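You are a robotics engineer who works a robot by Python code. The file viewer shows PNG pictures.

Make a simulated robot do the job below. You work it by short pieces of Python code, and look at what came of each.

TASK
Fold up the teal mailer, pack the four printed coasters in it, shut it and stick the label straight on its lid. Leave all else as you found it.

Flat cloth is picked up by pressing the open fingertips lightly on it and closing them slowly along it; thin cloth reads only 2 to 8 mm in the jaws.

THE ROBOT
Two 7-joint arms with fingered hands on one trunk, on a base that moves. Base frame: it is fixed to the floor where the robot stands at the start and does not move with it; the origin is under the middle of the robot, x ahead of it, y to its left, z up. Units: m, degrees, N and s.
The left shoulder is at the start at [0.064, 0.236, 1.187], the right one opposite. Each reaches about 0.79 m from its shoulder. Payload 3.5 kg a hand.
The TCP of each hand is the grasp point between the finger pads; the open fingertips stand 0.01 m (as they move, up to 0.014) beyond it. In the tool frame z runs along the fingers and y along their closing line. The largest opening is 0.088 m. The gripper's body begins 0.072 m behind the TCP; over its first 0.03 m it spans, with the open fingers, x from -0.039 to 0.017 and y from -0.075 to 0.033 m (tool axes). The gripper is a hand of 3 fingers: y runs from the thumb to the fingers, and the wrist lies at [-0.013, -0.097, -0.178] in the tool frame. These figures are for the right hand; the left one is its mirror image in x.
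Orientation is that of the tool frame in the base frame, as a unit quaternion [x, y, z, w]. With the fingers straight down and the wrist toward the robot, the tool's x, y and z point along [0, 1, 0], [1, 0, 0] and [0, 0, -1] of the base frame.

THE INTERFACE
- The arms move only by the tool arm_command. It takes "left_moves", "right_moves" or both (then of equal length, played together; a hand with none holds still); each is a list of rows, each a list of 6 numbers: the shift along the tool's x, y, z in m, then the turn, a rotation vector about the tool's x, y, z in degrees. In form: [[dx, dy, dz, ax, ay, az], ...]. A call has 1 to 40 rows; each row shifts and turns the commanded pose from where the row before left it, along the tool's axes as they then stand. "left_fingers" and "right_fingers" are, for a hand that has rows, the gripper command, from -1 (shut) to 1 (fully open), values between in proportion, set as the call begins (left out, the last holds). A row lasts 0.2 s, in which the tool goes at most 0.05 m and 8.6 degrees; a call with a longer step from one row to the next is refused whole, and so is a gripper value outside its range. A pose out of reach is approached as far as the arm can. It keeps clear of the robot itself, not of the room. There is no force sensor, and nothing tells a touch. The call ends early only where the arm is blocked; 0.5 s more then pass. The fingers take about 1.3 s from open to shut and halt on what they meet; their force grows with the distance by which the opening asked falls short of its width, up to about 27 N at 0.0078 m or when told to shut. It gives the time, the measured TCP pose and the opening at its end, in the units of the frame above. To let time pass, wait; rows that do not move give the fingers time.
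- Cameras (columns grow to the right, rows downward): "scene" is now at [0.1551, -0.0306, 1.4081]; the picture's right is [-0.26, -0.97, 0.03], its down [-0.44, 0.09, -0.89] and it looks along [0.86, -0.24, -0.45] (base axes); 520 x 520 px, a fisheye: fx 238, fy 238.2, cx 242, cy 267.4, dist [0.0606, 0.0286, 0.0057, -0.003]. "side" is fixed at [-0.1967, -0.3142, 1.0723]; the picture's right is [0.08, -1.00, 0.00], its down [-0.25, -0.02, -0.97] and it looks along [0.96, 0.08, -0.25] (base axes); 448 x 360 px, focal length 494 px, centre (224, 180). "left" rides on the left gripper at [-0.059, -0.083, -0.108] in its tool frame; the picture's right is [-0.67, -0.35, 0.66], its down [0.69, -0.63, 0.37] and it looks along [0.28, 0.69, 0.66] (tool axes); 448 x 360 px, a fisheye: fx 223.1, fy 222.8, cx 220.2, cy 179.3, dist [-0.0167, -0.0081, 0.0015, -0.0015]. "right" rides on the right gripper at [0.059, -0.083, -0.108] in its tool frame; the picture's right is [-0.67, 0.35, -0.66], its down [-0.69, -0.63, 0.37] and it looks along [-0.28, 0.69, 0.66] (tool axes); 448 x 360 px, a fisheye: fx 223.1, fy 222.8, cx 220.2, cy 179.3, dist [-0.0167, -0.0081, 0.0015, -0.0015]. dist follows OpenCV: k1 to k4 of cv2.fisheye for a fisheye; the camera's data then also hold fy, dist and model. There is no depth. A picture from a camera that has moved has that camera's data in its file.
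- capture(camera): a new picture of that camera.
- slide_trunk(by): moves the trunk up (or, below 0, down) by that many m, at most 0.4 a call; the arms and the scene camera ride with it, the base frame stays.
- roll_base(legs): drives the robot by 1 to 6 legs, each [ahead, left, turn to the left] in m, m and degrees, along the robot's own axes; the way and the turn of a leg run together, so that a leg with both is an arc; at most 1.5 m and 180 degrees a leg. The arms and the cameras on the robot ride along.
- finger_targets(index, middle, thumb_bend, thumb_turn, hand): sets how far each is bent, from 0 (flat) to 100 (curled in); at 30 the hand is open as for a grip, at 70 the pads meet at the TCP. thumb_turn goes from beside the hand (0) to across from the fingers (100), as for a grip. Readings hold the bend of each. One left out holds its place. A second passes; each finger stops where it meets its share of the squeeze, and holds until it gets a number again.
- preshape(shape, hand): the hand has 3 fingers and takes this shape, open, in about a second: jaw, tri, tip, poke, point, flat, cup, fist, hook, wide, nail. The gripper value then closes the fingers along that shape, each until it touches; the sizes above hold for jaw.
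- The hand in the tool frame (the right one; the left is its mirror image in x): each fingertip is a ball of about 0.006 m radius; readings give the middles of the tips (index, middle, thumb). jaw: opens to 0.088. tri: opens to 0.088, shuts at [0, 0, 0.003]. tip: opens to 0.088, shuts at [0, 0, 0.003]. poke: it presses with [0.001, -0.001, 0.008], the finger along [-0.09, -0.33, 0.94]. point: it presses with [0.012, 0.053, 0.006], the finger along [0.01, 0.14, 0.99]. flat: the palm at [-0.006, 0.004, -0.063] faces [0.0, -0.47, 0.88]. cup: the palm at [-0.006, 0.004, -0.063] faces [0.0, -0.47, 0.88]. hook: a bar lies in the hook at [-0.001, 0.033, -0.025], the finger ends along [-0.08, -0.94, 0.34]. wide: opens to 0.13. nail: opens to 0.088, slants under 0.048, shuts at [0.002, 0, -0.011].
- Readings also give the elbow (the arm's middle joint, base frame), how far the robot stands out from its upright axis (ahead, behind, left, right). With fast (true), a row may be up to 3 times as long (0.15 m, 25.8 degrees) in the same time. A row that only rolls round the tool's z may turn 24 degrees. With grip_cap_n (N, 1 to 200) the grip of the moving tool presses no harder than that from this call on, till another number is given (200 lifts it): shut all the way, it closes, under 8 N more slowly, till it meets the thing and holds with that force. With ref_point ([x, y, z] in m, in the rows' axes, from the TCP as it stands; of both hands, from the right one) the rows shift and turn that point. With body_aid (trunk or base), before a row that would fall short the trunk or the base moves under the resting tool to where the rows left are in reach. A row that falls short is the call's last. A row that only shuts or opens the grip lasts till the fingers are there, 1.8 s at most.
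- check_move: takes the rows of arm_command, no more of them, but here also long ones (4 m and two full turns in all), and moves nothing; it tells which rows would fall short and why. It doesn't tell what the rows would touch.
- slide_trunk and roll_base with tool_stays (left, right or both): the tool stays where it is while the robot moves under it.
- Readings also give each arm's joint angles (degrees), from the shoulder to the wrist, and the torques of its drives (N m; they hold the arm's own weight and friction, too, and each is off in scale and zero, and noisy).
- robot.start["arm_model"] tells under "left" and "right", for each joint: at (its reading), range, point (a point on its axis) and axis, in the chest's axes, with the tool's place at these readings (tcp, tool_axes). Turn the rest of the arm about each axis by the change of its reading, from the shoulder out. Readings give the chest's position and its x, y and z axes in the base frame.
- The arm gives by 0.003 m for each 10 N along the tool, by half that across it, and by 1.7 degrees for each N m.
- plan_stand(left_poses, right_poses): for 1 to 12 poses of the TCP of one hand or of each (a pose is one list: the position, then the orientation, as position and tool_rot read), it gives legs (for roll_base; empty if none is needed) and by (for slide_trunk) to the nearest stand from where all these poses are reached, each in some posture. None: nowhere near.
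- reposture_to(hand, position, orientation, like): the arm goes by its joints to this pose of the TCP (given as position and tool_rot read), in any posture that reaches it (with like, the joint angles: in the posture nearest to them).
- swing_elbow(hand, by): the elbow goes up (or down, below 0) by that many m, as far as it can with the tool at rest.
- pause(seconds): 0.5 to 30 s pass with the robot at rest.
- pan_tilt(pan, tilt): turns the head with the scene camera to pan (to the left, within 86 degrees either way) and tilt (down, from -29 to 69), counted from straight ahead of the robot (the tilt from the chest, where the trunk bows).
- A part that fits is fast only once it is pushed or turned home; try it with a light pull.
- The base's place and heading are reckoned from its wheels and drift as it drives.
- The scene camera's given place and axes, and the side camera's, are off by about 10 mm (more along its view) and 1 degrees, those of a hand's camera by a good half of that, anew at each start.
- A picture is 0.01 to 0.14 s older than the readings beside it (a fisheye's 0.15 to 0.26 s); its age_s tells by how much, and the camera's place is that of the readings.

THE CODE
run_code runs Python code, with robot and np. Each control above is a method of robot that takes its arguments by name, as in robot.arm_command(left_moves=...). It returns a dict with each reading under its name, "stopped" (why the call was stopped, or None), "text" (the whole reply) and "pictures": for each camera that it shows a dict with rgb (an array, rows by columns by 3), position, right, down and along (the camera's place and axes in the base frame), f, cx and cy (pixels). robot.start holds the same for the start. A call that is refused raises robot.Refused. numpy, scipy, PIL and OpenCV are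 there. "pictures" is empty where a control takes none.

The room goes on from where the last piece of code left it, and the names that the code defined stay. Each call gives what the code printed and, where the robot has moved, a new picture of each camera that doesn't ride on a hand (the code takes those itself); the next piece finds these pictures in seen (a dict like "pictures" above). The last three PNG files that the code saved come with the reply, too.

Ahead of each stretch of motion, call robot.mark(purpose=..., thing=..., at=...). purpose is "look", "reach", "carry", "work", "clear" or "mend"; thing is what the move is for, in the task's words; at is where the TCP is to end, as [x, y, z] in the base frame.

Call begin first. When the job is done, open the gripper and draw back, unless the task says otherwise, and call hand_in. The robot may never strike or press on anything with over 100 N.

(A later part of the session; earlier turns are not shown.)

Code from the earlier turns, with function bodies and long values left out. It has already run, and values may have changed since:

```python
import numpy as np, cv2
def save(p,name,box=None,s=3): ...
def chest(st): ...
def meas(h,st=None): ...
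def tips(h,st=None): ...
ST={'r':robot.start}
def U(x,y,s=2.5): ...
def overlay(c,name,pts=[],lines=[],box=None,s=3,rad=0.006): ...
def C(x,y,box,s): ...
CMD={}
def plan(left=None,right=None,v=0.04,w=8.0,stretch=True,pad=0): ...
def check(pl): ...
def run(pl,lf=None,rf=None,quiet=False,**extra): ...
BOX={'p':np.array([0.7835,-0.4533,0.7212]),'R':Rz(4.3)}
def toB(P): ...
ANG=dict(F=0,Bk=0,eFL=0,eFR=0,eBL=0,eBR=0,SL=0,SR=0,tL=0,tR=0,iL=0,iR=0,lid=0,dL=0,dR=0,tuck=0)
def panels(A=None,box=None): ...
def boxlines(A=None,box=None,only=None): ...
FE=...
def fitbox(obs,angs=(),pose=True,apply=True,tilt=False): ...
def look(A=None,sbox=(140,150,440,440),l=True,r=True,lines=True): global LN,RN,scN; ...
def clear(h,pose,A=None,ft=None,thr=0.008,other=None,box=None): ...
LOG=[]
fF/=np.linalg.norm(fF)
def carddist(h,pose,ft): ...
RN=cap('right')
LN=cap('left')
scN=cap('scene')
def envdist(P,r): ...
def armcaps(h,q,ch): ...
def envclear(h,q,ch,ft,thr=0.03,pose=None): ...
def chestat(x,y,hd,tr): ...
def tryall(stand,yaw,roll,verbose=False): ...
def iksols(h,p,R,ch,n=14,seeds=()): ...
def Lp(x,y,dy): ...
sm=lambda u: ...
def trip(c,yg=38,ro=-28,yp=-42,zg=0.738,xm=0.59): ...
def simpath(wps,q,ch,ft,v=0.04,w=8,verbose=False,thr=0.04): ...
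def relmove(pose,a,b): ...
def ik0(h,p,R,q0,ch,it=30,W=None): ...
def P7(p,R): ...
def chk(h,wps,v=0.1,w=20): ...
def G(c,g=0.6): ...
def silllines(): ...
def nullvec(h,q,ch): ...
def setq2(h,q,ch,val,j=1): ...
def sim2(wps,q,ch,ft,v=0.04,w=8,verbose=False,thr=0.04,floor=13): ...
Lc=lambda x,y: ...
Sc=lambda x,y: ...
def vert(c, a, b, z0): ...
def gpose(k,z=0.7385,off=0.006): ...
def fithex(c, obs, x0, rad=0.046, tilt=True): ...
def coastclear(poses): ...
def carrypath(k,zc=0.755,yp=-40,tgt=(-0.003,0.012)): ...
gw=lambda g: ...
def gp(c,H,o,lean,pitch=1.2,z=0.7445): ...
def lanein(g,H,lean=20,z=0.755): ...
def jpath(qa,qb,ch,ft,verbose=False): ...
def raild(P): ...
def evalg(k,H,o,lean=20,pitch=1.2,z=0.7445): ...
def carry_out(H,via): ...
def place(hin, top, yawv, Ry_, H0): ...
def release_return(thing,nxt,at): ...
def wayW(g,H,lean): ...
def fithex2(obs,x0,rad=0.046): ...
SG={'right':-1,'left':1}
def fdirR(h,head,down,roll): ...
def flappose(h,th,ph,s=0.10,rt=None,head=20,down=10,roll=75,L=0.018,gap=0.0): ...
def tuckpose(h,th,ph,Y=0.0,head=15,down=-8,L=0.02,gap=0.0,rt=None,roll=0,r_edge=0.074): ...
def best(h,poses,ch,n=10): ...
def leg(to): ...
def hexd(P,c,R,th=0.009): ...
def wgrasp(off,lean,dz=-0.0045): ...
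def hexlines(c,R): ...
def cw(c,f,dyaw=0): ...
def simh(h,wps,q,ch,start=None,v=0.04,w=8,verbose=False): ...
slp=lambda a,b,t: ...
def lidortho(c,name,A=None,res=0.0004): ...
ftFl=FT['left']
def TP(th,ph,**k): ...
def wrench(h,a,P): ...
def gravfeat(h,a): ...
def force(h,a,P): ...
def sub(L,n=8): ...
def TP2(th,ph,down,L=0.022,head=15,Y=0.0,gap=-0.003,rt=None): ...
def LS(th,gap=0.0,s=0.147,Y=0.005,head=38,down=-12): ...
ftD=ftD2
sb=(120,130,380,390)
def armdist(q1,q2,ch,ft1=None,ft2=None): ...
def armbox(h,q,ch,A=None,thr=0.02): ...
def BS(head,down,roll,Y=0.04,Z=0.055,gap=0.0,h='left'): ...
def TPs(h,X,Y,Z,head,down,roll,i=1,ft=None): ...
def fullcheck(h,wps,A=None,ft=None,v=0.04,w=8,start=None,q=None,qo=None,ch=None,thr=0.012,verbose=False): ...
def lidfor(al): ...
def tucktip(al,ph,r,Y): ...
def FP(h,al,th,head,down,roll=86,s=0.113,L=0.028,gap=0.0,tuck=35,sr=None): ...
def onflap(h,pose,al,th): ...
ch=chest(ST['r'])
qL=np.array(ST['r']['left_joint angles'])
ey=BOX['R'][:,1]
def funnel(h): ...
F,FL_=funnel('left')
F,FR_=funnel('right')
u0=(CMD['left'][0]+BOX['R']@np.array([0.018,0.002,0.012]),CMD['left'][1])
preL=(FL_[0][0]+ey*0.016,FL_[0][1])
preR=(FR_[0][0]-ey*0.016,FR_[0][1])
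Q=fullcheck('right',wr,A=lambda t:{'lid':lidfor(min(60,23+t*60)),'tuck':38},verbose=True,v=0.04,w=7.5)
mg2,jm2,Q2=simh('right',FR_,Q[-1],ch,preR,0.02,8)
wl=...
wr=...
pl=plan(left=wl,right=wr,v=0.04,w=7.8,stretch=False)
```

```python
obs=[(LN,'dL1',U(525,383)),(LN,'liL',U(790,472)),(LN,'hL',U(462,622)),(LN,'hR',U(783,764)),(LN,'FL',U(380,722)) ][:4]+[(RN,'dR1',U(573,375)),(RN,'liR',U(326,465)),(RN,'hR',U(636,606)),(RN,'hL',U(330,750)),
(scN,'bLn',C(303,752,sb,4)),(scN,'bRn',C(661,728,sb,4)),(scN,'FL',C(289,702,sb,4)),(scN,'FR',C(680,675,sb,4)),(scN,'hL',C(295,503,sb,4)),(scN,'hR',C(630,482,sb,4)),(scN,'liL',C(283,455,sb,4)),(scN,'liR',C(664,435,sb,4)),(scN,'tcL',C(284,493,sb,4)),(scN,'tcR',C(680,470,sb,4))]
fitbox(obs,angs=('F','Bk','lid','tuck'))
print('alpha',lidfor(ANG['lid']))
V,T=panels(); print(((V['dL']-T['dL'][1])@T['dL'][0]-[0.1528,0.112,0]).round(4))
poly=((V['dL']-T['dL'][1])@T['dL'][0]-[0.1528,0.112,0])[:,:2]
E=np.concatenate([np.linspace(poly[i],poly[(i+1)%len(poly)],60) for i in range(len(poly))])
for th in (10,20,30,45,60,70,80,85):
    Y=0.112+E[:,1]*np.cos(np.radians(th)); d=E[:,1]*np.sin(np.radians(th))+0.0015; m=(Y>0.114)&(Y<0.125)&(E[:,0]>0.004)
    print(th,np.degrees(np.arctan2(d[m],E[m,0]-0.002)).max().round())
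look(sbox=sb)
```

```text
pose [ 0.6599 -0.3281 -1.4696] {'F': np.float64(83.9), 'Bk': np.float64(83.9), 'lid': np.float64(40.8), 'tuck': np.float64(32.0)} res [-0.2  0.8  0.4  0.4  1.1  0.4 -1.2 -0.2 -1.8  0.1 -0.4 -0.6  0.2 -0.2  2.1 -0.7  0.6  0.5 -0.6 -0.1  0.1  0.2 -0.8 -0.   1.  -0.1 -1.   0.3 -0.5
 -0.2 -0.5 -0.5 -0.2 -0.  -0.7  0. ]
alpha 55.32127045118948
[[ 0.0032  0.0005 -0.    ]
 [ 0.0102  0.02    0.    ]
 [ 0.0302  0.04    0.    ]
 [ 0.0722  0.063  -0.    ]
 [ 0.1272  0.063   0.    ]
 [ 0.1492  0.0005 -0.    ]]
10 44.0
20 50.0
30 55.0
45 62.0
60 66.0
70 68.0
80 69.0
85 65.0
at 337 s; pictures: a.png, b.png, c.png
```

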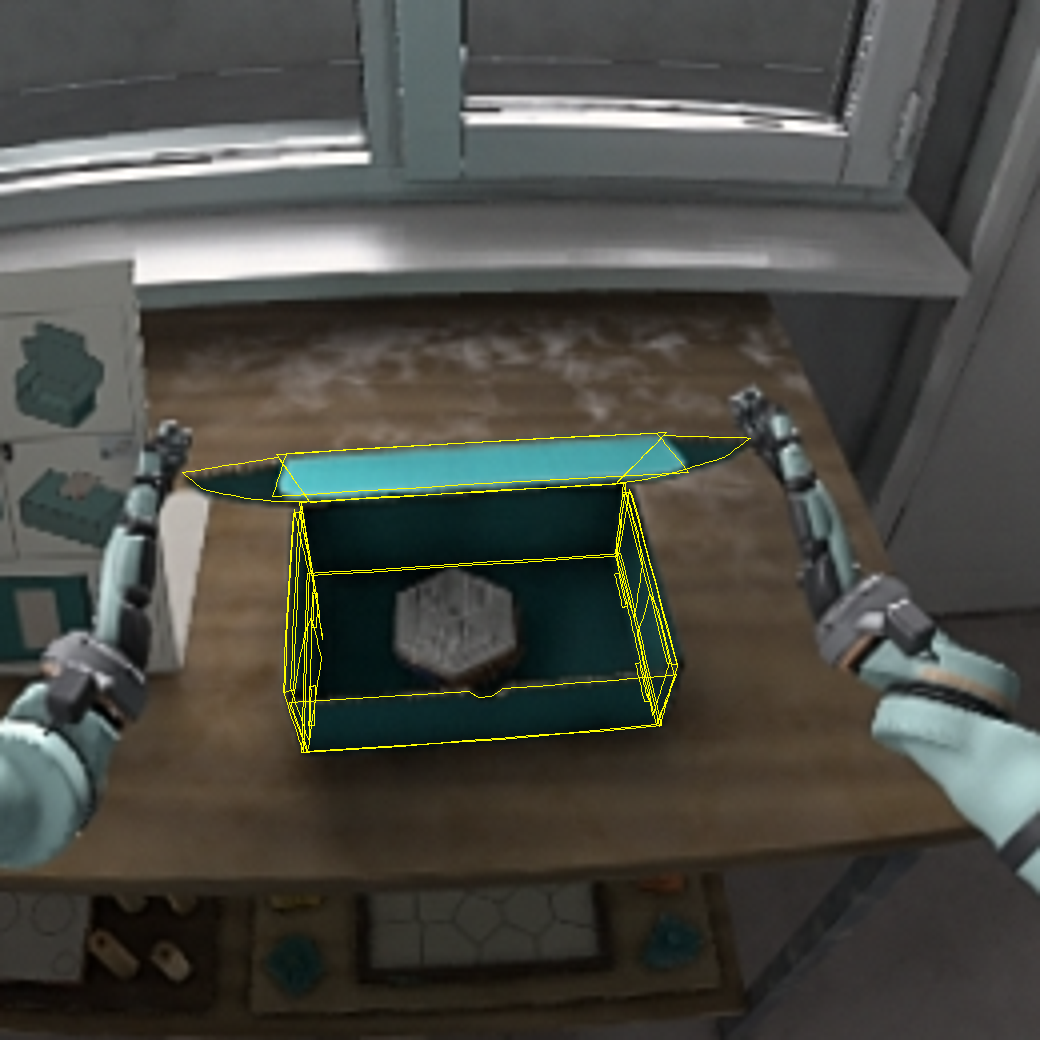

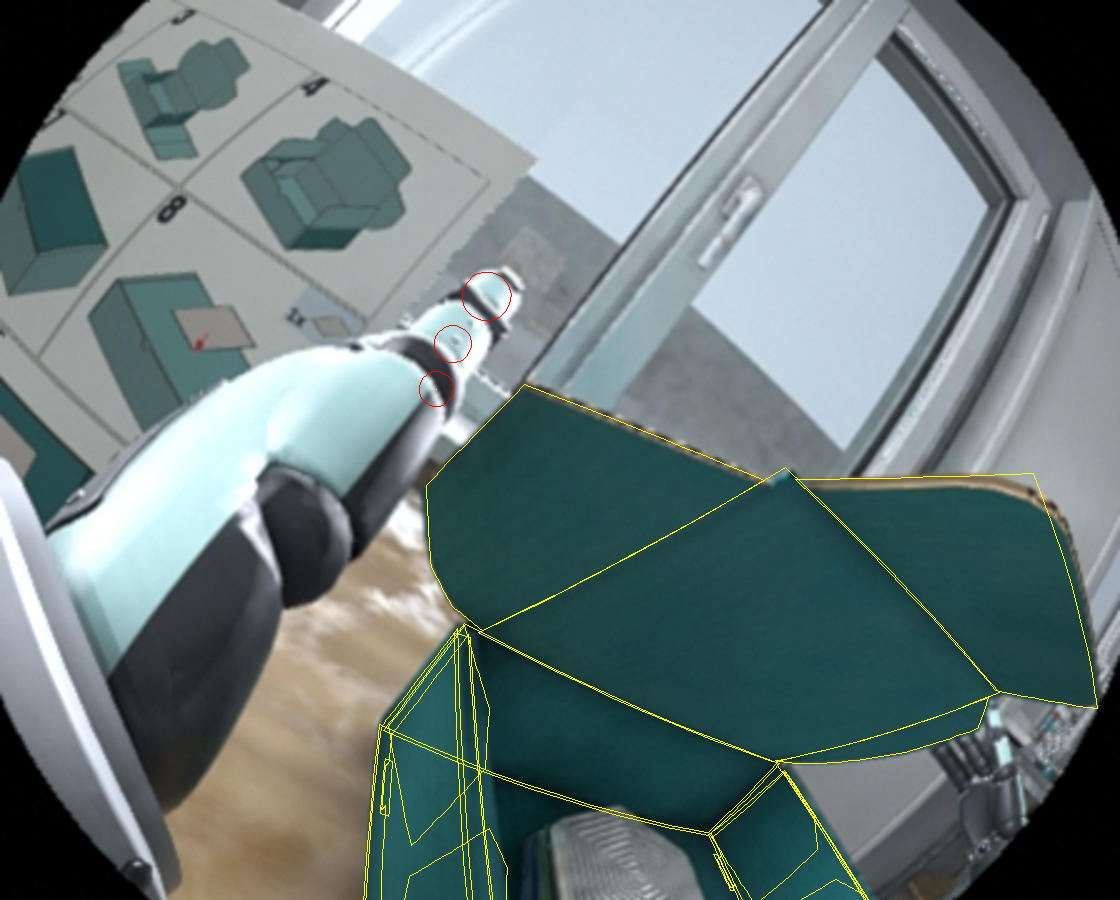

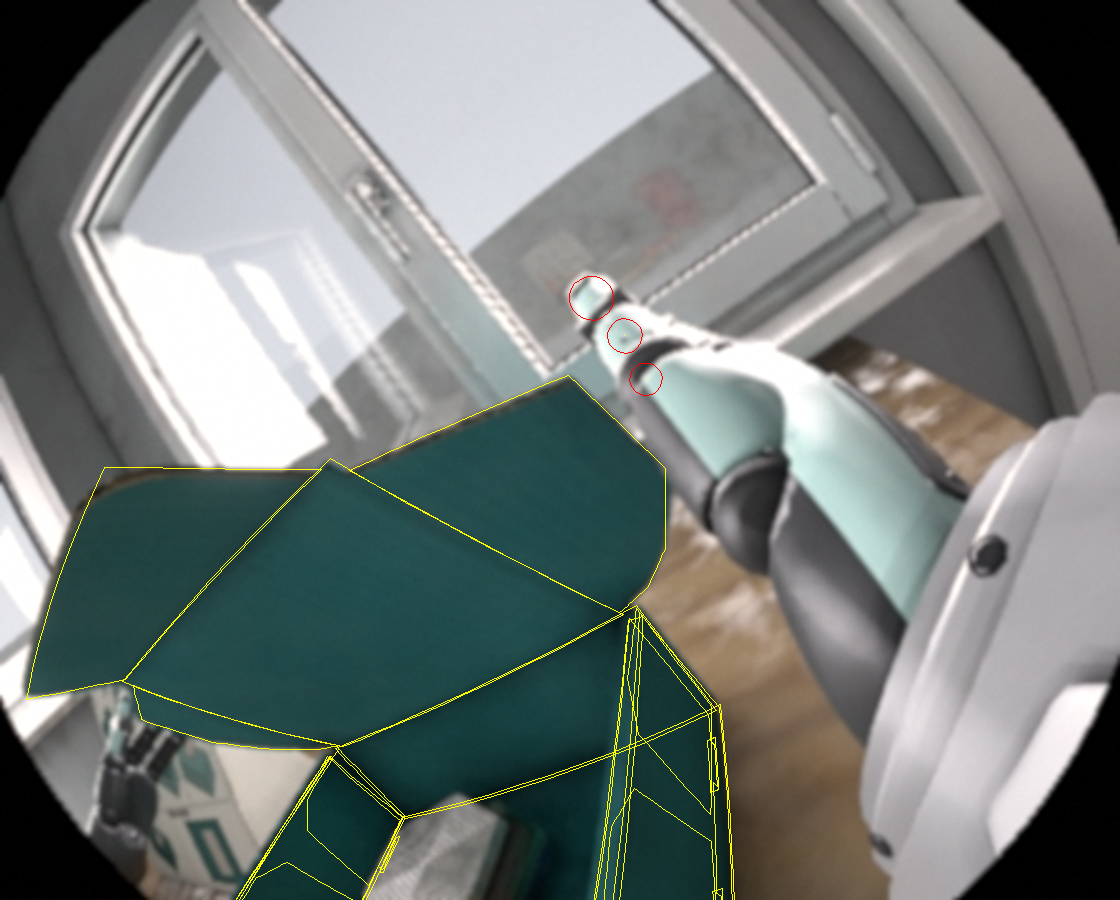

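```python
ch=chest(ST['r']); qL=np.array(ST['r']['left_joint angles']); qR=np.array(ST['r']['right_joint angles'])
def FS(F): return {h:[FP(h,al,th,hd,dn,gap=g,sr=x,s=0.107,L=0.031,tuck=32) for al,th,hd,dn,g,x in F] for h in ('left','right')}
F1=[(56,0,5,-10,0.006,None),(54.5,0,6,-10,-0.002,None),(51,4,6,-10,-0.004,None),(47,9,6,-10,-0.005,None),(45,16,5,-10,-0.005,None),(48,27,2,-10,-0.005,None)]
F2=[(54,39,-2,-10,-0.005,None),(61,51,-6,-10,-0.005,None),(67,63,-9,-10,-0.005,None),(71,75,-7,-10,-0.004,None),(72,86,-1,-9,-0.004,None),(72,96,6,-8,-0.004,None),(71,104,13,-6,-0.004,(0.101,0.037))]
P1=FS(F1); P2=FS(F2)
for F,P in ((F1,P1),(F2,P2)):
  for i,(al,th,hd,dn,g,x) in enumerate(F):
    A={'lid':lidfor(al),'dL':th,'dR':th,'tuck':32}; p=P['left'][i]
    print(al,th,toB(p[0]+p[1]@ftFl[0]).round(3),onflap('left',p,al,th),clear('left',p,A,ftFl,0.010),carddist('left',p,ftFl))
for h,q in (('left',qL),('right',qR)):
    mg,jm,Q=simh(h,P1[h]+P2[h],q,ch,CMD[h],0.02,8); print(h,mg,jm,Q[-1].round())
```

```text
56 0 [0.06  0.174 0.168] [array([ 0.095,  0.062, -0.033]), array([ 0.074,  0.064, -0.035])] {'dL:f': 5, 'dL:th': -1} 28
54.5 0 [0.055 0.166 0.165] [array([ 0.095,  0.054, -0.029]), array([ 0.074,  0.056, -0.03 ])] {'dL:f': -2, 'dL:th': -4} 36
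51 4 [0.046 0.164 0.157] [array([ 0.093,  0.051, -0.026]), array([ 0.072,  0.053, -0.027])] {'dL:f': -4, 'dL:th': -4} 40
47 9 [0.036 0.163 0.149] [array([ 0.091,  0.048, -0.024]), array([ 0.07 ,  0.05 , -0.023])] {'dL:f': -5, 'dL:th': -4} 43
45 16 [0.028 0.162 0.141] [array([ 0.09 ,  0.046, -0.022]), array([ 0.07 ,  0.049, -0.02 ])] {'dL:f': -5, 'dL:th': -5} 46
48 27 [0.024 0.159 0.137] [array([ 0.091,  0.044, -0.02 ]), array([ 0.07 ,  0.047, -0.02 ])] {'dL:f': -5, 'dL:th': -4} 50
54 39 [0.023 0.154 0.14 ] [array([ 0.093,  0.04 , -0.018]), array([ 0.073,  0.043, -0.021])] {'dL:f': -5, 'dL:th': -6} 56
61 51 [0.023 0.147 0.146] [array([ 0.096,  0.037, -0.016]), array([ 0.076,  0.038, -0.021])] {'dL:f': -5, 'dL:th': -2} 63
67 63 [0.025 0.138 0.153] [array([ 0.099,  0.035, -0.012]), array([ 0.079,  0.033, -0.019])] {'dL:f': -5, 'dL:th': 0} 71
71 75 [0.026 0.125 0.158] [array([ 0.101,  0.033, -0.006]), array([ 0.082,  0.028, -0.012])] {'dL:f': -4, 'dL:th': 1} 83
72 86 [0.025 0.118 0.158] [array([ 0.102,  0.034, -0.004]), array([ 0.082,  0.027, -0.008])] {'dL:f': -4, 'dL:th': -2} 90
72 96 [0.021 0.112 0.157] [array([ 0.102,  0.037, -0.005]), array([ 0.082,  0.03 , -0.006])] {'dL:f': -4, 'dL:th': 7} 96
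71 104 [0.02  0.108 0.155] [array([ 0.101,  0.037, -0.005]), array([ 0.081,  0.031, -0.004])] {'dL:f': -4} 99
left 38 14 [ 42.  48. -59. 106. 107.  36.  10.]
right 35 10 [ 30.  41. -34.  99.  18.   6. 106.]
at 337 s; pictures: none, as the robot has not moved
```

```python
def FS(F,roll=96,s=0.117): return {h:[FP(h,al,th,hd,dn,roll=roll,gap=g,sr=x,s=s,L=0.031,tuck=32) for al,th,hd,dn,g,x in F] for h in ('left','right')}
F2[-1]=(71,104,13,-6,-0.004,(0.111,0.037))
P1=FS(F1); P2=FS(F2)
for F,P in ((F1,P1),(F2,P2)):
  for i,(al,th,hd,dn,g,x) in enumerate(F):
    A={'lid':lidfor(al),'dL':th,'dR':th,'tuck':32}; p=P['left'][i]
    print(al,th,toB(p[0]+p[1]@ftFl[0]).round(3),onflap('left',p,al,th),clear('left',p,A,ftFl,0.010),carddist('left',p,ftFl))
for h,q in (('left',qL),('right',qR)):
    mg,jm,Q=simh(h,P1[h]+P2[h],q,ch,CMD[h],0.02,8); print(h,mg,jm,Q[-1].round())
print(clear('left',meas('left'),None,ftFl,0.02),clear('right',meas('right'),None,ftD,0.02))
```

```text
56 0 [0.055 0.176 0.178] [array([ 0.107,  0.064, -0.034]), array([ 0.086,  0.062, -0.036])] {'dL:f': 6} 35
54.5 0 [0.049 0.168 0.175] [array([ 0.106,  0.056, -0.03 ]), array([ 0.085,  0.054, -0.031])] {'dL:f': -2, 'dL:th': 9} 43
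51 4 [0.04  0.166 0.168] [array([ 0.105,  0.053, -0.028]), array([ 0.084,  0.051, -0.028])] {'dL:f': -4, 'dL:th': 8} 47
47 9 [0.03  0.165 0.158] [array([ 0.103,  0.05 , -0.026]), array([ 0.082,  0.049, -0.024])] {'dL:f': -5, 'dL:th': 8} 51
45 16 [0.022 0.164 0.15 ] [array([ 0.102,  0.048, -0.024]), array([ 0.081,  0.047, -0.021])] {'dL:f': -5, 'dL:th': 8} 54
48 27 [0.017 0.16  0.147] [array([ 0.103,  0.044, -0.022]), array([ 0.082,  0.044, -0.02 ])] {'dL:f': -5, 'dL:th': 7} 58
54 39 [0.016 0.154 0.15 ] [array([ 0.105,  0.04 , -0.019]), array([ 0.084,  0.04 , -0.019])] {'dL:f': -5, 'dL:th': 6} 64
61 51 [0.018 0.147 0.157] [array([ 0.108,  0.037, -0.016]), array([ 0.087,  0.035, -0.019])] {'dL:f': -5, 'dL:th': 6} 70
67 63 [0.021 0.138 0.164] [array([ 0.111,  0.034, -0.012]), array([ 0.091,  0.031, -0.016])] {'dL:f': -5, 'dL:th': 7} 78
71 75 [0.023 0.125 0.169] [array([ 0.113,  0.032, -0.006]), array([ 0.093,  0.026, -0.009])] {'dL:f': -4, 'dL:th': 8} 90
72 86 [0.021 0.118 0.169] [array([ 0.113,  0.033, -0.004]), array([ 0.094,  0.026, -0.005])] {'dL:f': -4, 'dL:th': 9} 97
72 96 [0.017 0.114 0.168] [array([ 0.113,  0.037, -0.007]), array([ 0.093,  0.031, -0.005])] {'dL:f': -4} 101
71 104 [0.016 0.111 0.164] [array([ 0.111,  0.037, -0.008]), array([ 0.091,  0.033, -0.005])] {'dL:f': -4} 103
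left 37 15 [ 40.  47. -57. 107. 100.  37.  23.]
right 34 11 [ 29.  40. -33. 100.  20.   9. 110.]
{'dL:f': 20, 'dL:th': 6} {'dR:f': 18, 'dR:th': 4}
at 337 s; pictures: none, as the robot has not moved
```

```python
robot.mark(purpose='work',thing='teal mailer (fold in the dust flaps)',at=P2['right'][-1][0].round(3).tolist())
pl={}
for h in ('left','right'):
    a=P1[h][0]; mid=((CMD[h][0]+a[0])/2+np.array([0,0,0.003])+SG[h]*BOX['R'][:,1]*0.003,slp(CMD[h][1],a[1],0.6))
    pl[h]=[mid]+P1[h]
run(pl)
ANG.update(lid=lidfor(48),dL=27,dR=27)
print(ST['r']['left_fingertips'],ST['r']['right_fingertips'])
look(sbox=sb)
```

```text
left t=338.8 p [ 0.6209 -0.2147  0.856 ] err mm [1.8 4.5 1.2] rot [ 0.1 -0.3  0.9] gap 0.0 bend [0.0, 0.0, 32.0, 0.0] q [35, 46, -55, 104, 90, 48, 19]
right t=338.8 p [ 0.6132 -0.4399  0.8564] err mm [-0.4 -5.2  1.6] rot [ 0.1 -0.1 -0.5] gap 0.0004 bend [0.0, 1.0, 70.0, 0.0] q [21, 31, -22, 97, 13, 12, 103]
[[-0.0099, 0.0819, -0.0221], [0.0086, 0.0899, -0.0172], [-0.0346, 0.0487, -0.0402]] [[0.0099, 0.0835, -0.0239], [-0.0089, 0.0879, -0.0181], [0.0331, 0.0483, -0.0392]]
at 339 s; pictures: scene, side, a.png, b.png, c.png
```

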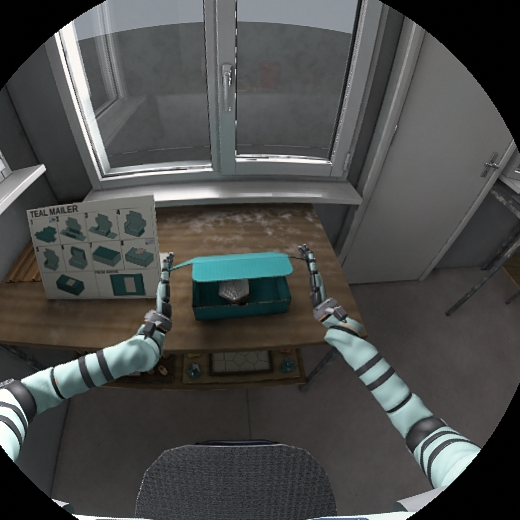

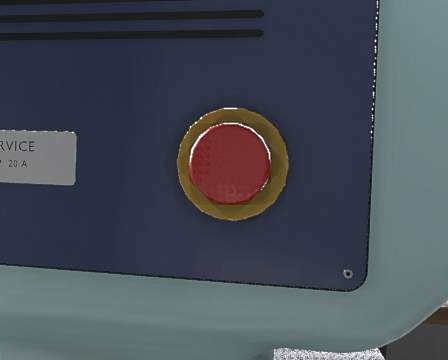

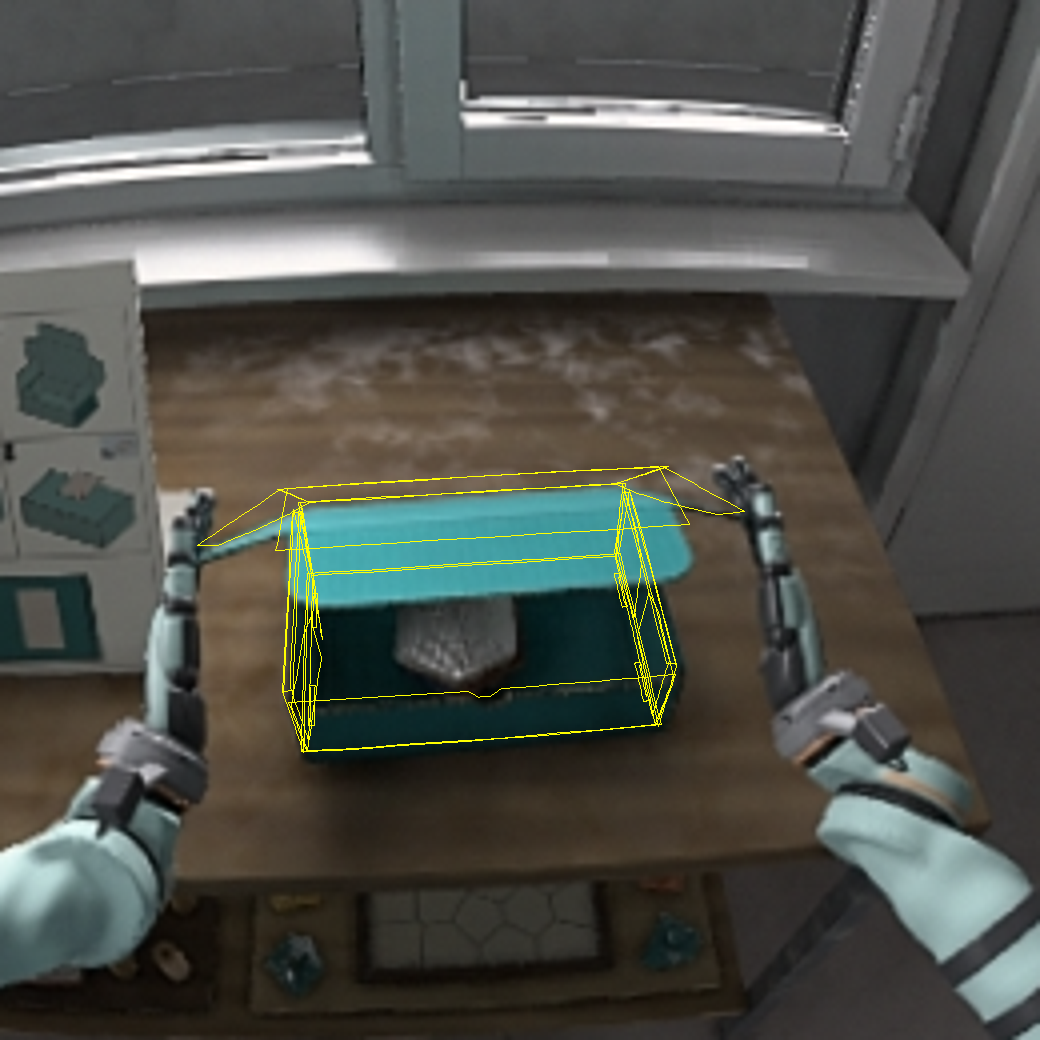

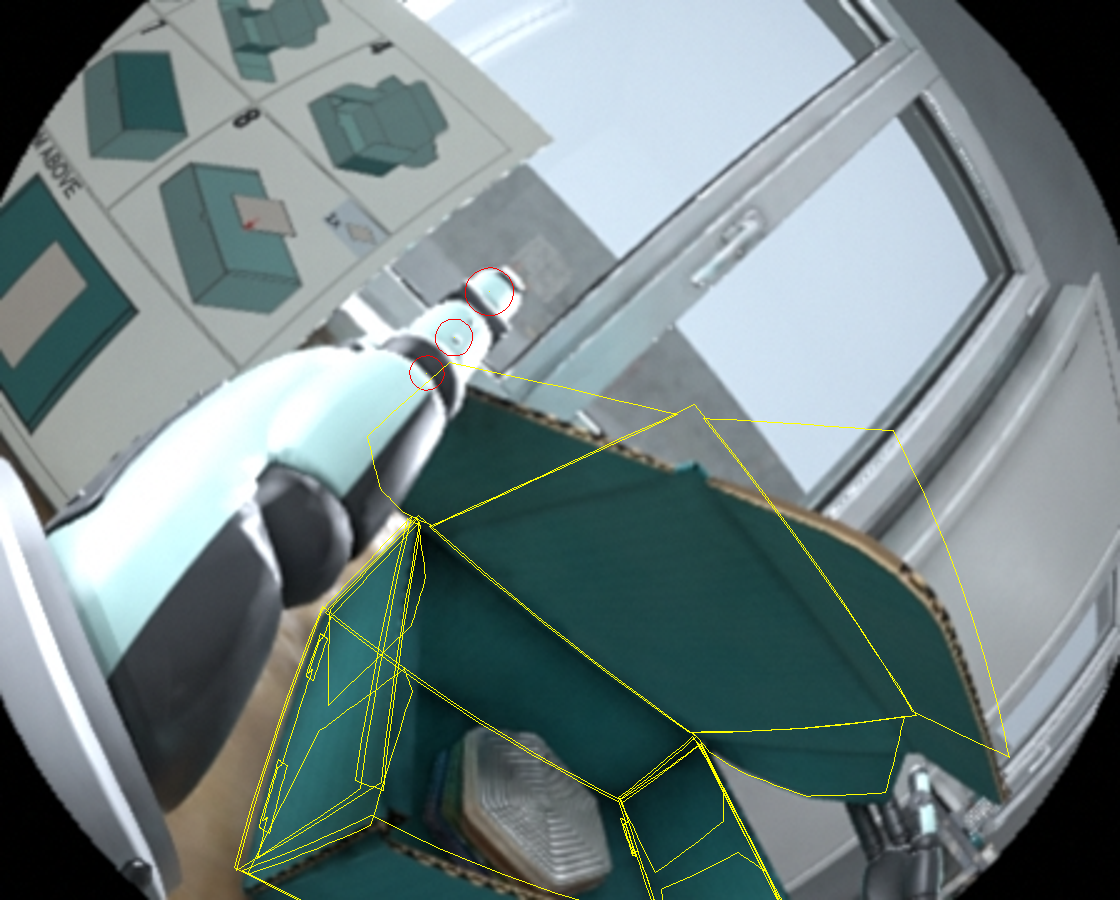

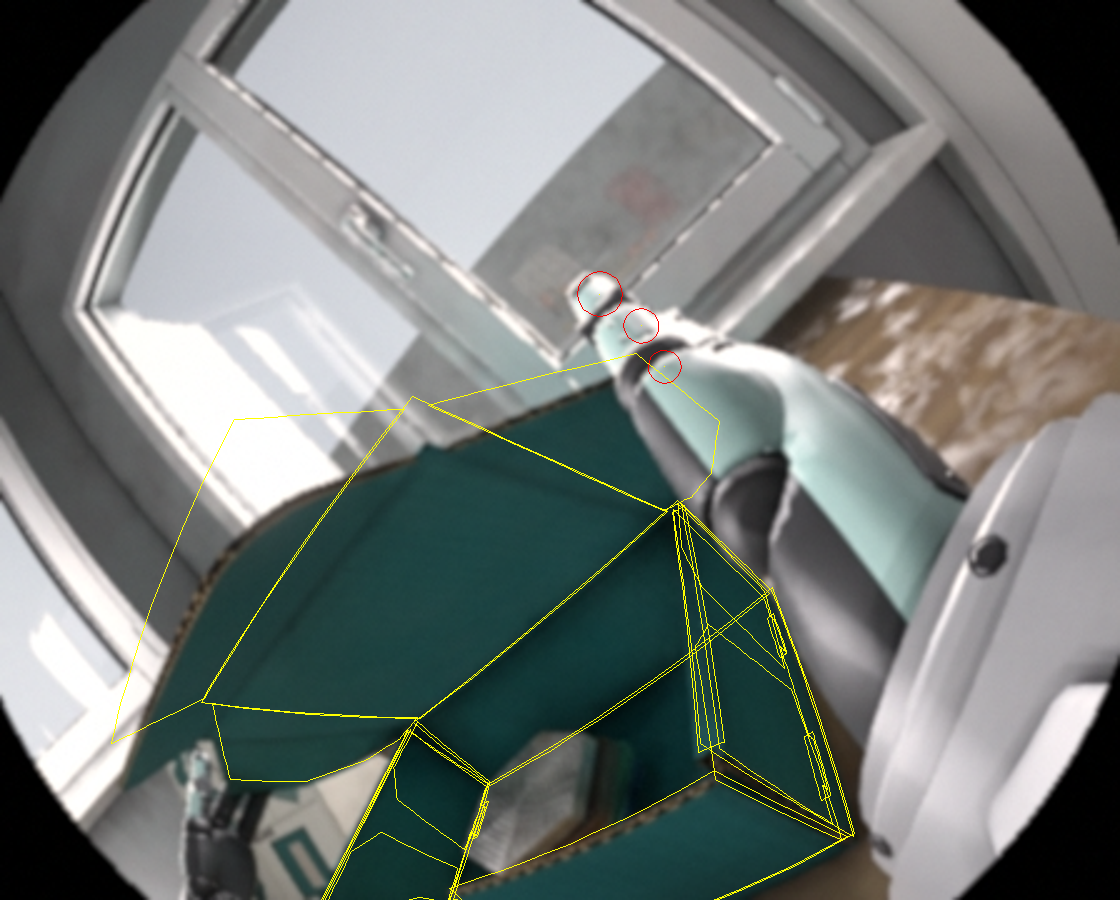

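```python
FE['dLr']=('dL',0.1528+0.1492,0.1125); FE['dRr']=('dR',0.1528+0.1492,-0.1125)
save(LN,'a.png',box=(280,270,410,345),s=8); save(RN,'b.png',box=(40,265,180,340),s=8); save(scN,'c.png',box=(155,230,325,330),s=7)
```

```text
at 339 s; pictures: a.png, b.png, c.png
```

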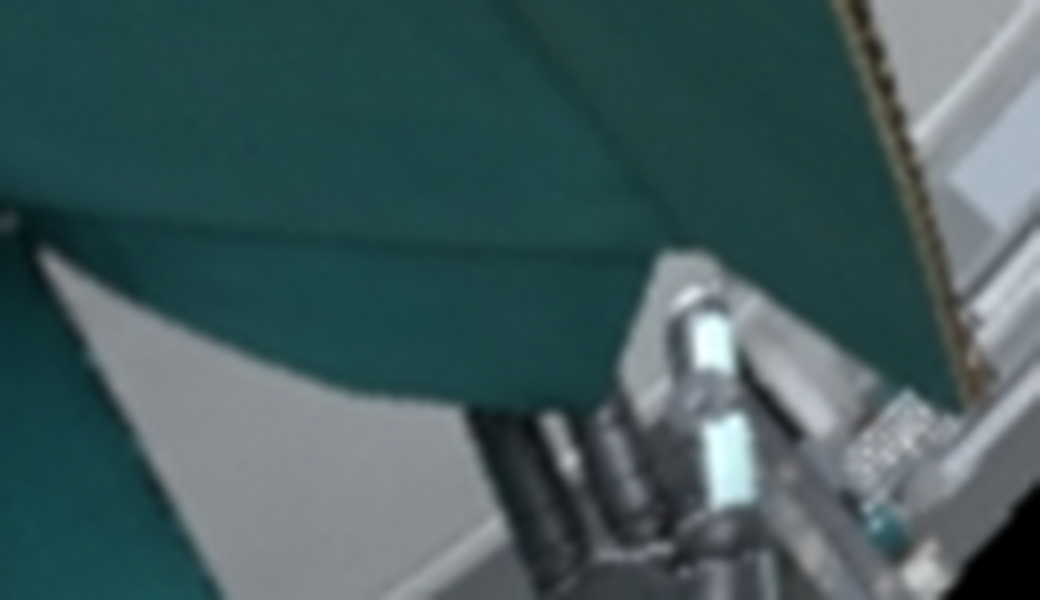

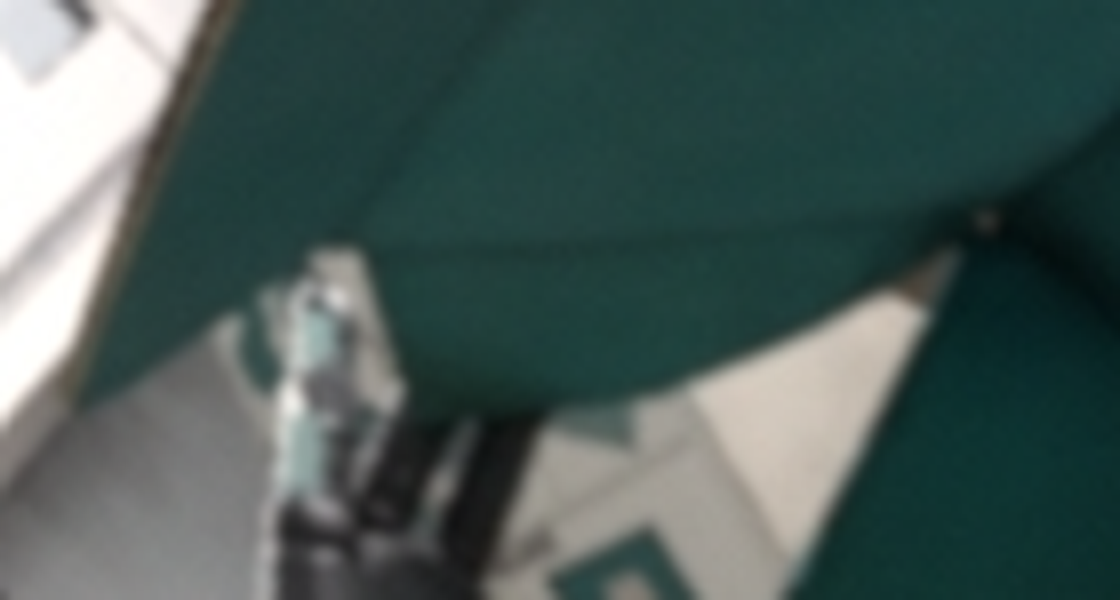

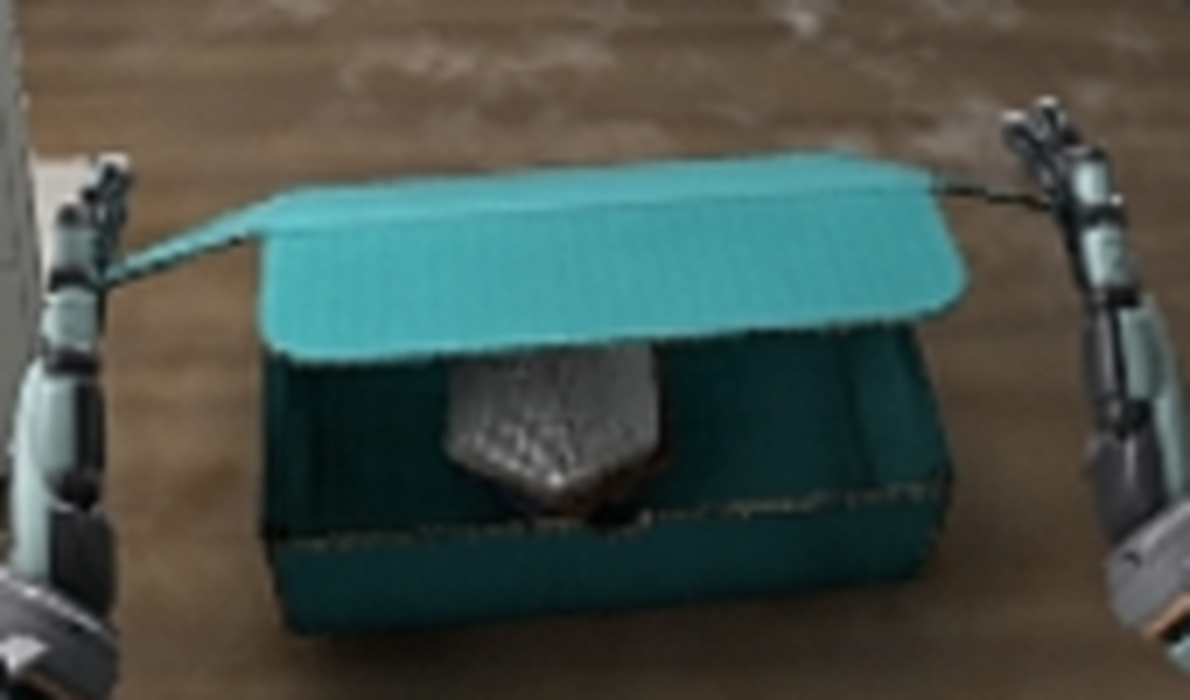

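```python
b1=(280,270,410,345); b2=(40,265,180,340); b3=(155,230,325,330)
obs=[(LN,'dR1',C(598,414,b1,8)),(LN,'dRr',C(660,255,b1,8)),(LN,'liR',C(705,250,b1,8)),(LN,'hR',C(12,220,b1,8)),(LN,'liL',U(695,465)),(LN,'dLr',U(675,473)),(LN,'bLn',U(243,880)),
(RN,'dL1',C(408,425,b2,8)),(RN,'dLr',C(358,250,b2,8)),(RN,'liL',C(318,246,b2,8)),(RN,'hL',C(987,218,b2,8)),(RN,'liR',U(428,445)),(RN,'dRr',U(450,450)),
(scN,'dL1',C(106,288,b3,7)),(scN,'dR1',C(1055,207,b3,7)),(scN,'liL',C(265,238,b3,7)),(scN,'liR',C(930,189,b3,7)),(scN,'FL',C(270,543,b3,7)),(scN,'FR',C(948,482,b3,7)),(scN,'bLn',C(290,636,b3,7)),(scN,'bRn',C(920,578,b3,7)),(scN,'tcL',C(275,350,b3,7)),(scN,'tcR',C(958,295,b3,7))]
fitbox(obs,angs=('F','Bk','lid','tuck','dL','dR')); print('alpha',lidfor(ANG['lid']))
def ftn(h): return np.array(ST['r'][h+'_fingertips'])
for h in ('left','right'):
    k='dL' if h=='left' else 'dR'
    print(h,onflap(h,meas(h),lidfor(ANG['lid']),ANG[k]),clear(h,meas(h),None,ftn(h),0.02))
print(ST['r']['left_joint torques'],ST['r']['right_joint torques'])
print([ (l['left_joint torques'],l['right_joint torques']) for l in LOG[-2:] if isinstance(l,dict) and 'left_joint torques' in l])
```

```text
pose [ 0.6594 -0.3296 -0.9056] {'F': np.float64(81.6), 'Bk': np.float64(88.7), 'lid': np.float64(50.6), 'tuck': np.float64(27.5), 'dL': np.float64(16.3), 'dR': np.float64(14.0)} res [ 0.2 -0.1 -0.5  0.4 -1.7  0.6 -1.4 -0.8  1.   2.8 -1.2 -0.4  1.3  1.2  0.5  0.2 -0.1  0.3  0.6  0.3  0.7 -0.8 -2.5  0.  -2.1 -1.9 -1.8 -0.2  3.2
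  0.6 -1.1 -0.8 -0.1 -0.4 -0.4 -0.4 -0.4  0.5  0.7 -2.  -1.2 -1.1 -0.8 -0.3 -0.3  0.4]
alpha 40.77133027116238
left [array([ 0.096,  0.048, -0.034]), array([ 0.075,  0.049, -0.03 ])] {'dL:f': 0, 'dL:th': 6, 'dL:palm': 17}
right [array([ 0.1  ,  0.048, -0.028]), array([ 0.079,  0.048, -0.024])] {'dR:f': -5, 'dR:th': 7}
[9.38, 1.42, 0.39, 4.7, -0.5, -1.26, -0.01] [7.35, 1.14, -0.46, 4.67, -0.7, 0.1, -0.24]
[([9.26, 6.28, 4.09, 2.68, -0.28, 0.34, -0.02], [8.37, 6.55, 3.87, 2.86, 0.02, 0.18, -0.11]), ([9.38, 1.42, 0.39, 4.7, -0.5, -1.26, -0.01], [7.35, 1.14, -0.46, 4.67, -0.7, 0.1, -0.24])]
at 339 s; pictures: none, as the robot has not moved
```

```python
d=np.array([0,-0.0015,0])
pl={h:[((CMD[h][0]+P2[h][0][0])/2+d,slp(CMD[h][1],P2[h][0][1],0.5))]+[(p[0]+d,p[1]) for p in P2[h][:2]] for h in ('left','right')}
run(pl)
ANG.update(lid=33,Bk=86,dL=51,dR=51)
print(ST['r']['left_fingertips'],ST['r']['right_fingertips'],ST['r']['left_joint torques'],ST['r']['right_joint torques'])
look(sbox=sb)
```

```text
left t=340.0 p [ 0.6295 -0.2305  0.8651] err mm [ 2.2 11.9  0.3] rot [0.3 0.2 1.4] gap 0.0 bend [0.0, 0.0, 32.0, 0.0] q [35, 39, -53, 105, 96, 56, 2]
right t=340.0 p [ 0.6219 -0.4285  0.8648] err mm [ -0.9 -13.5   0. ] rot [-0.4 -0.1 -1.4] gap 0.0004 bend [0.0, 0.0, 70.0, 0.0] q [17, 17, -14, 101, 10, 2, 97]
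[[-0.0105, 0.085, -0.0252], [0.0078, 0.0943, -0.0227], [-0.0346, 0.0487, -0.0402]] [[0.0101, 0.0864, -0.0281], [-0.0089, 0.0955, -0.0261], [0.0331, 0.0483, -0.0392]] [12.78, -7.38, -5.65, 9.65, -1.13, -5.46, -0.19] [9.71, -6.32, -10.55, 5.89, -0.79, -0.06, -0.57]
at 340 s; pictures: scene, side, a.png, b.png, c.png
```

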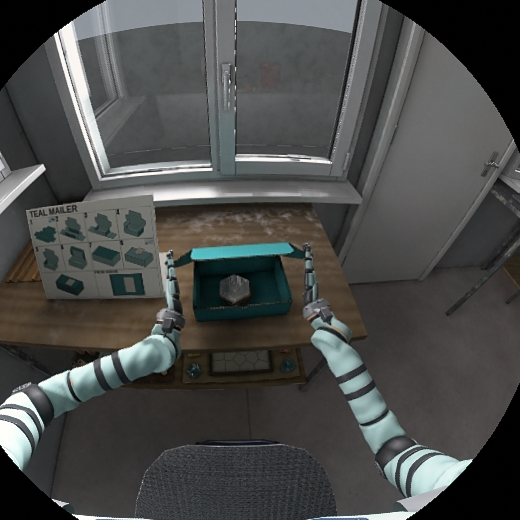

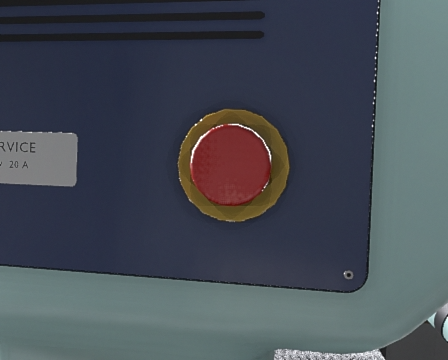

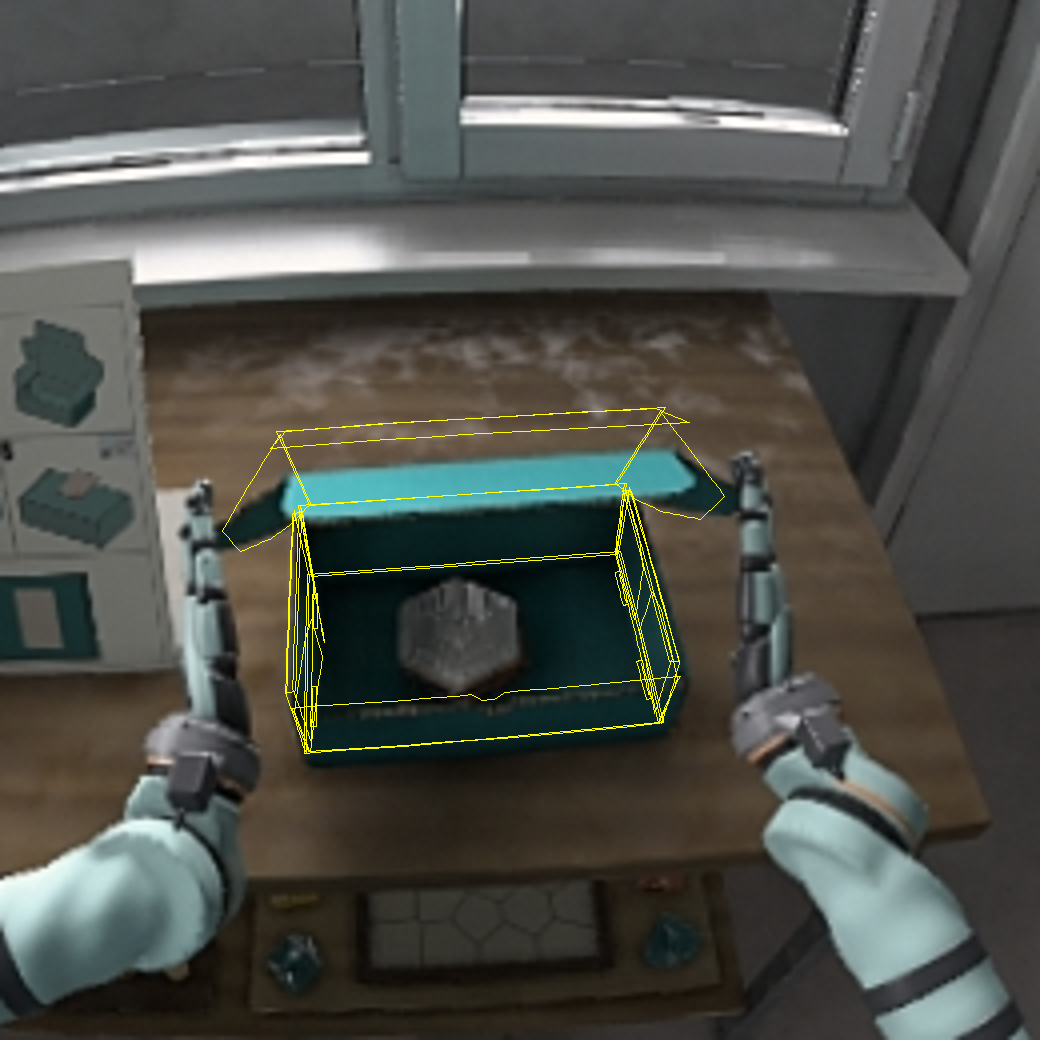

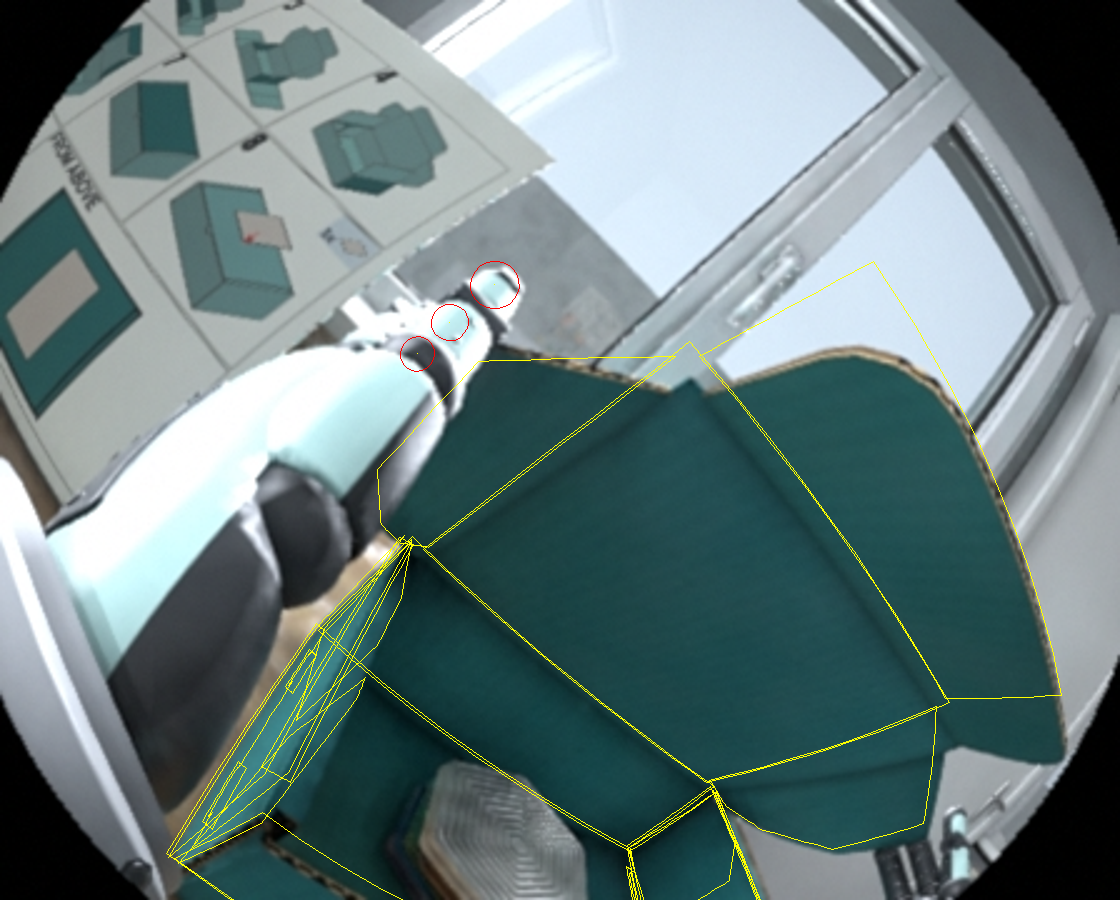

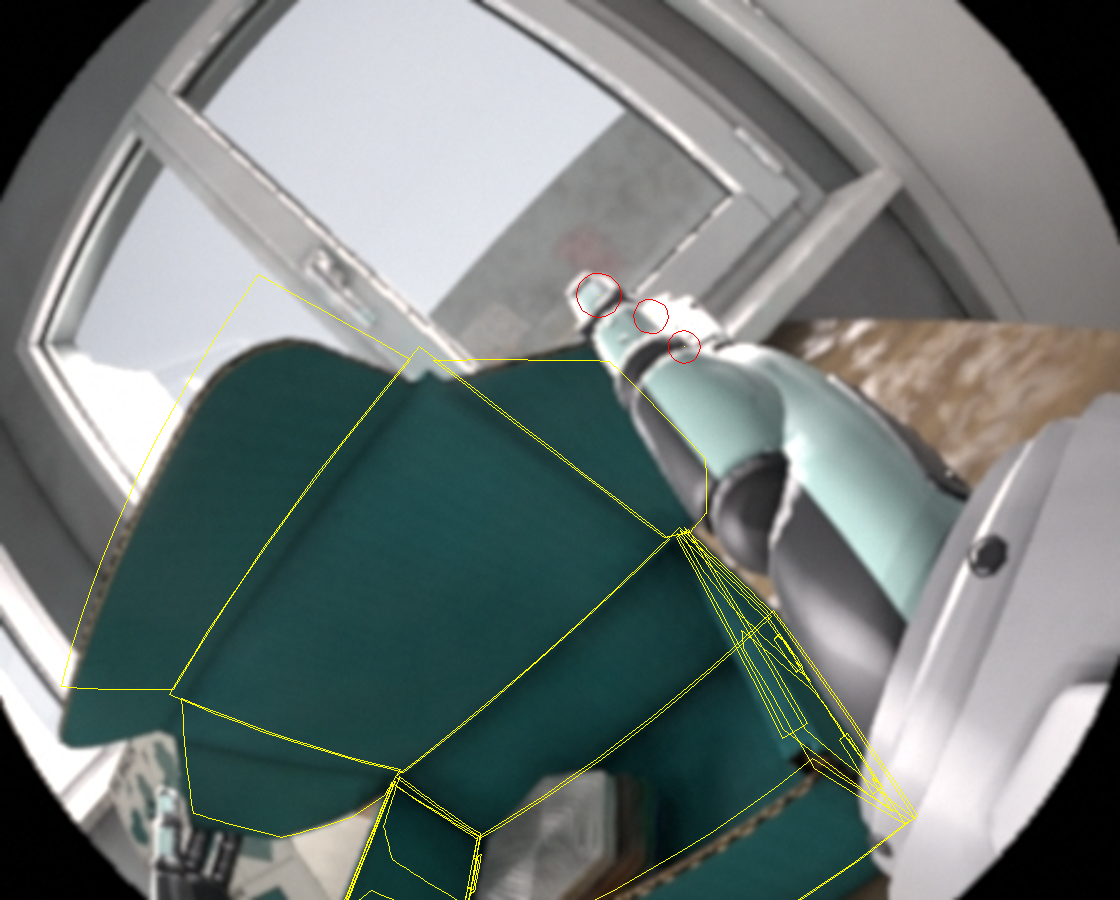

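```python
obs=[(LN,'dR1',U(928,839)),(LN,'dRr',U(944,751)),(LN,'liR',U(958,745)),(LN,'hR',U(716,790)),(LN,'liL',U(690,378)),(LN,'dLr',U(668,392)),(LN,'dL1',U(497,343)),(LN,'FL',U(268,822)),
(RN,'dL1',U(190,830)),(RN,'dLr',U(177,737)),(RN,'liL',U(164,731)),(RN,'hL',U(393,776)),(RN,'liR',U(427,371)),(RN,'dRr',U(449,380)),(RN,'FR',U(815,772)),
(scN,'liL',C(288,476,sb,4)),(scN,'liR',C(673,451,sb,4)),(scN,'FL',C(293,722,sb,4)),(scN,'FR',C(686,688,sb,4)),(scN,'bLn',C(308,768,sb,4)),(scN,'bRn',C(668,737,sb,4)),(scN,'tcL',C(286,516,sb,4)),(scN,'tcR',C(692,488,sb,4))]
fitbox(obs,angs=('F','Bk','lid','tuck','dL','dR')); print('alpha',lidfor(ANG['lid']))
for h in ('left','right'):
    k='dL' if h=='left' else 'dR'
    T=panels()[1][k]
    print(h,[((t-T[1])@T[0]*[1,SG[h],1]-[0.1528,0.112,0]).round(3) for t in tips(h)],clear(h,meas(h),None,ftn(h),0.02))
overlay(scN,'a.png',[],boxlines(),box=(155,230,325,330),s=7)
save(LN,'b.png',box=(230,270,410,360),s=6); save(RN,'c.png',box=(40,270,220,360),s=6)
```

```text
pose [ 0.6496 -0.3313 -1.4299] {'F': np.float64(86.4), 'Bk': np.float64(82.6), 'lid': np.float64(44.2), 'tuck': np.float64(29.3), 'dL': np.float64(31.2), 'dR': np.float64(27.1)} res [  0.1  -0.    0.5  -0.4  -0.3   0.    1.1   2.1   0.8   2.3   0.4  -0.3 -28.8  -0.2  -1.6   0.4   1.7  -0.4   0.3  -1.1   0.9  -0.5   1.5   1.5
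  -0.5   1.6  -0.9   0.7   3.   -1.8  -0.7  -0.6  -0.6   0.    0.1  -2.8  -0.6  -1.5   0.3  -0.5  -0.6   0.3   0.5  -0.5  -1.2   0.4]
alpha 53.18192120148769
left [array([ 0.104,  0.048, -0.036]), array([ 0.084,  0.049, -0.036]), array([ 0.144,  0.054, -0.012])] {'dL:f': 0, 'dL:th': 6}
right [array([ 0.106,  0.052, -0.03 ]), array([ 0.085,  0.054, -0.03 ]), array([ 0.144,  0.053, -0.004])] {'dR:f': -3, 'dR:th': 5}
at 340 s; pictures: a.png, b.png, c.png
```

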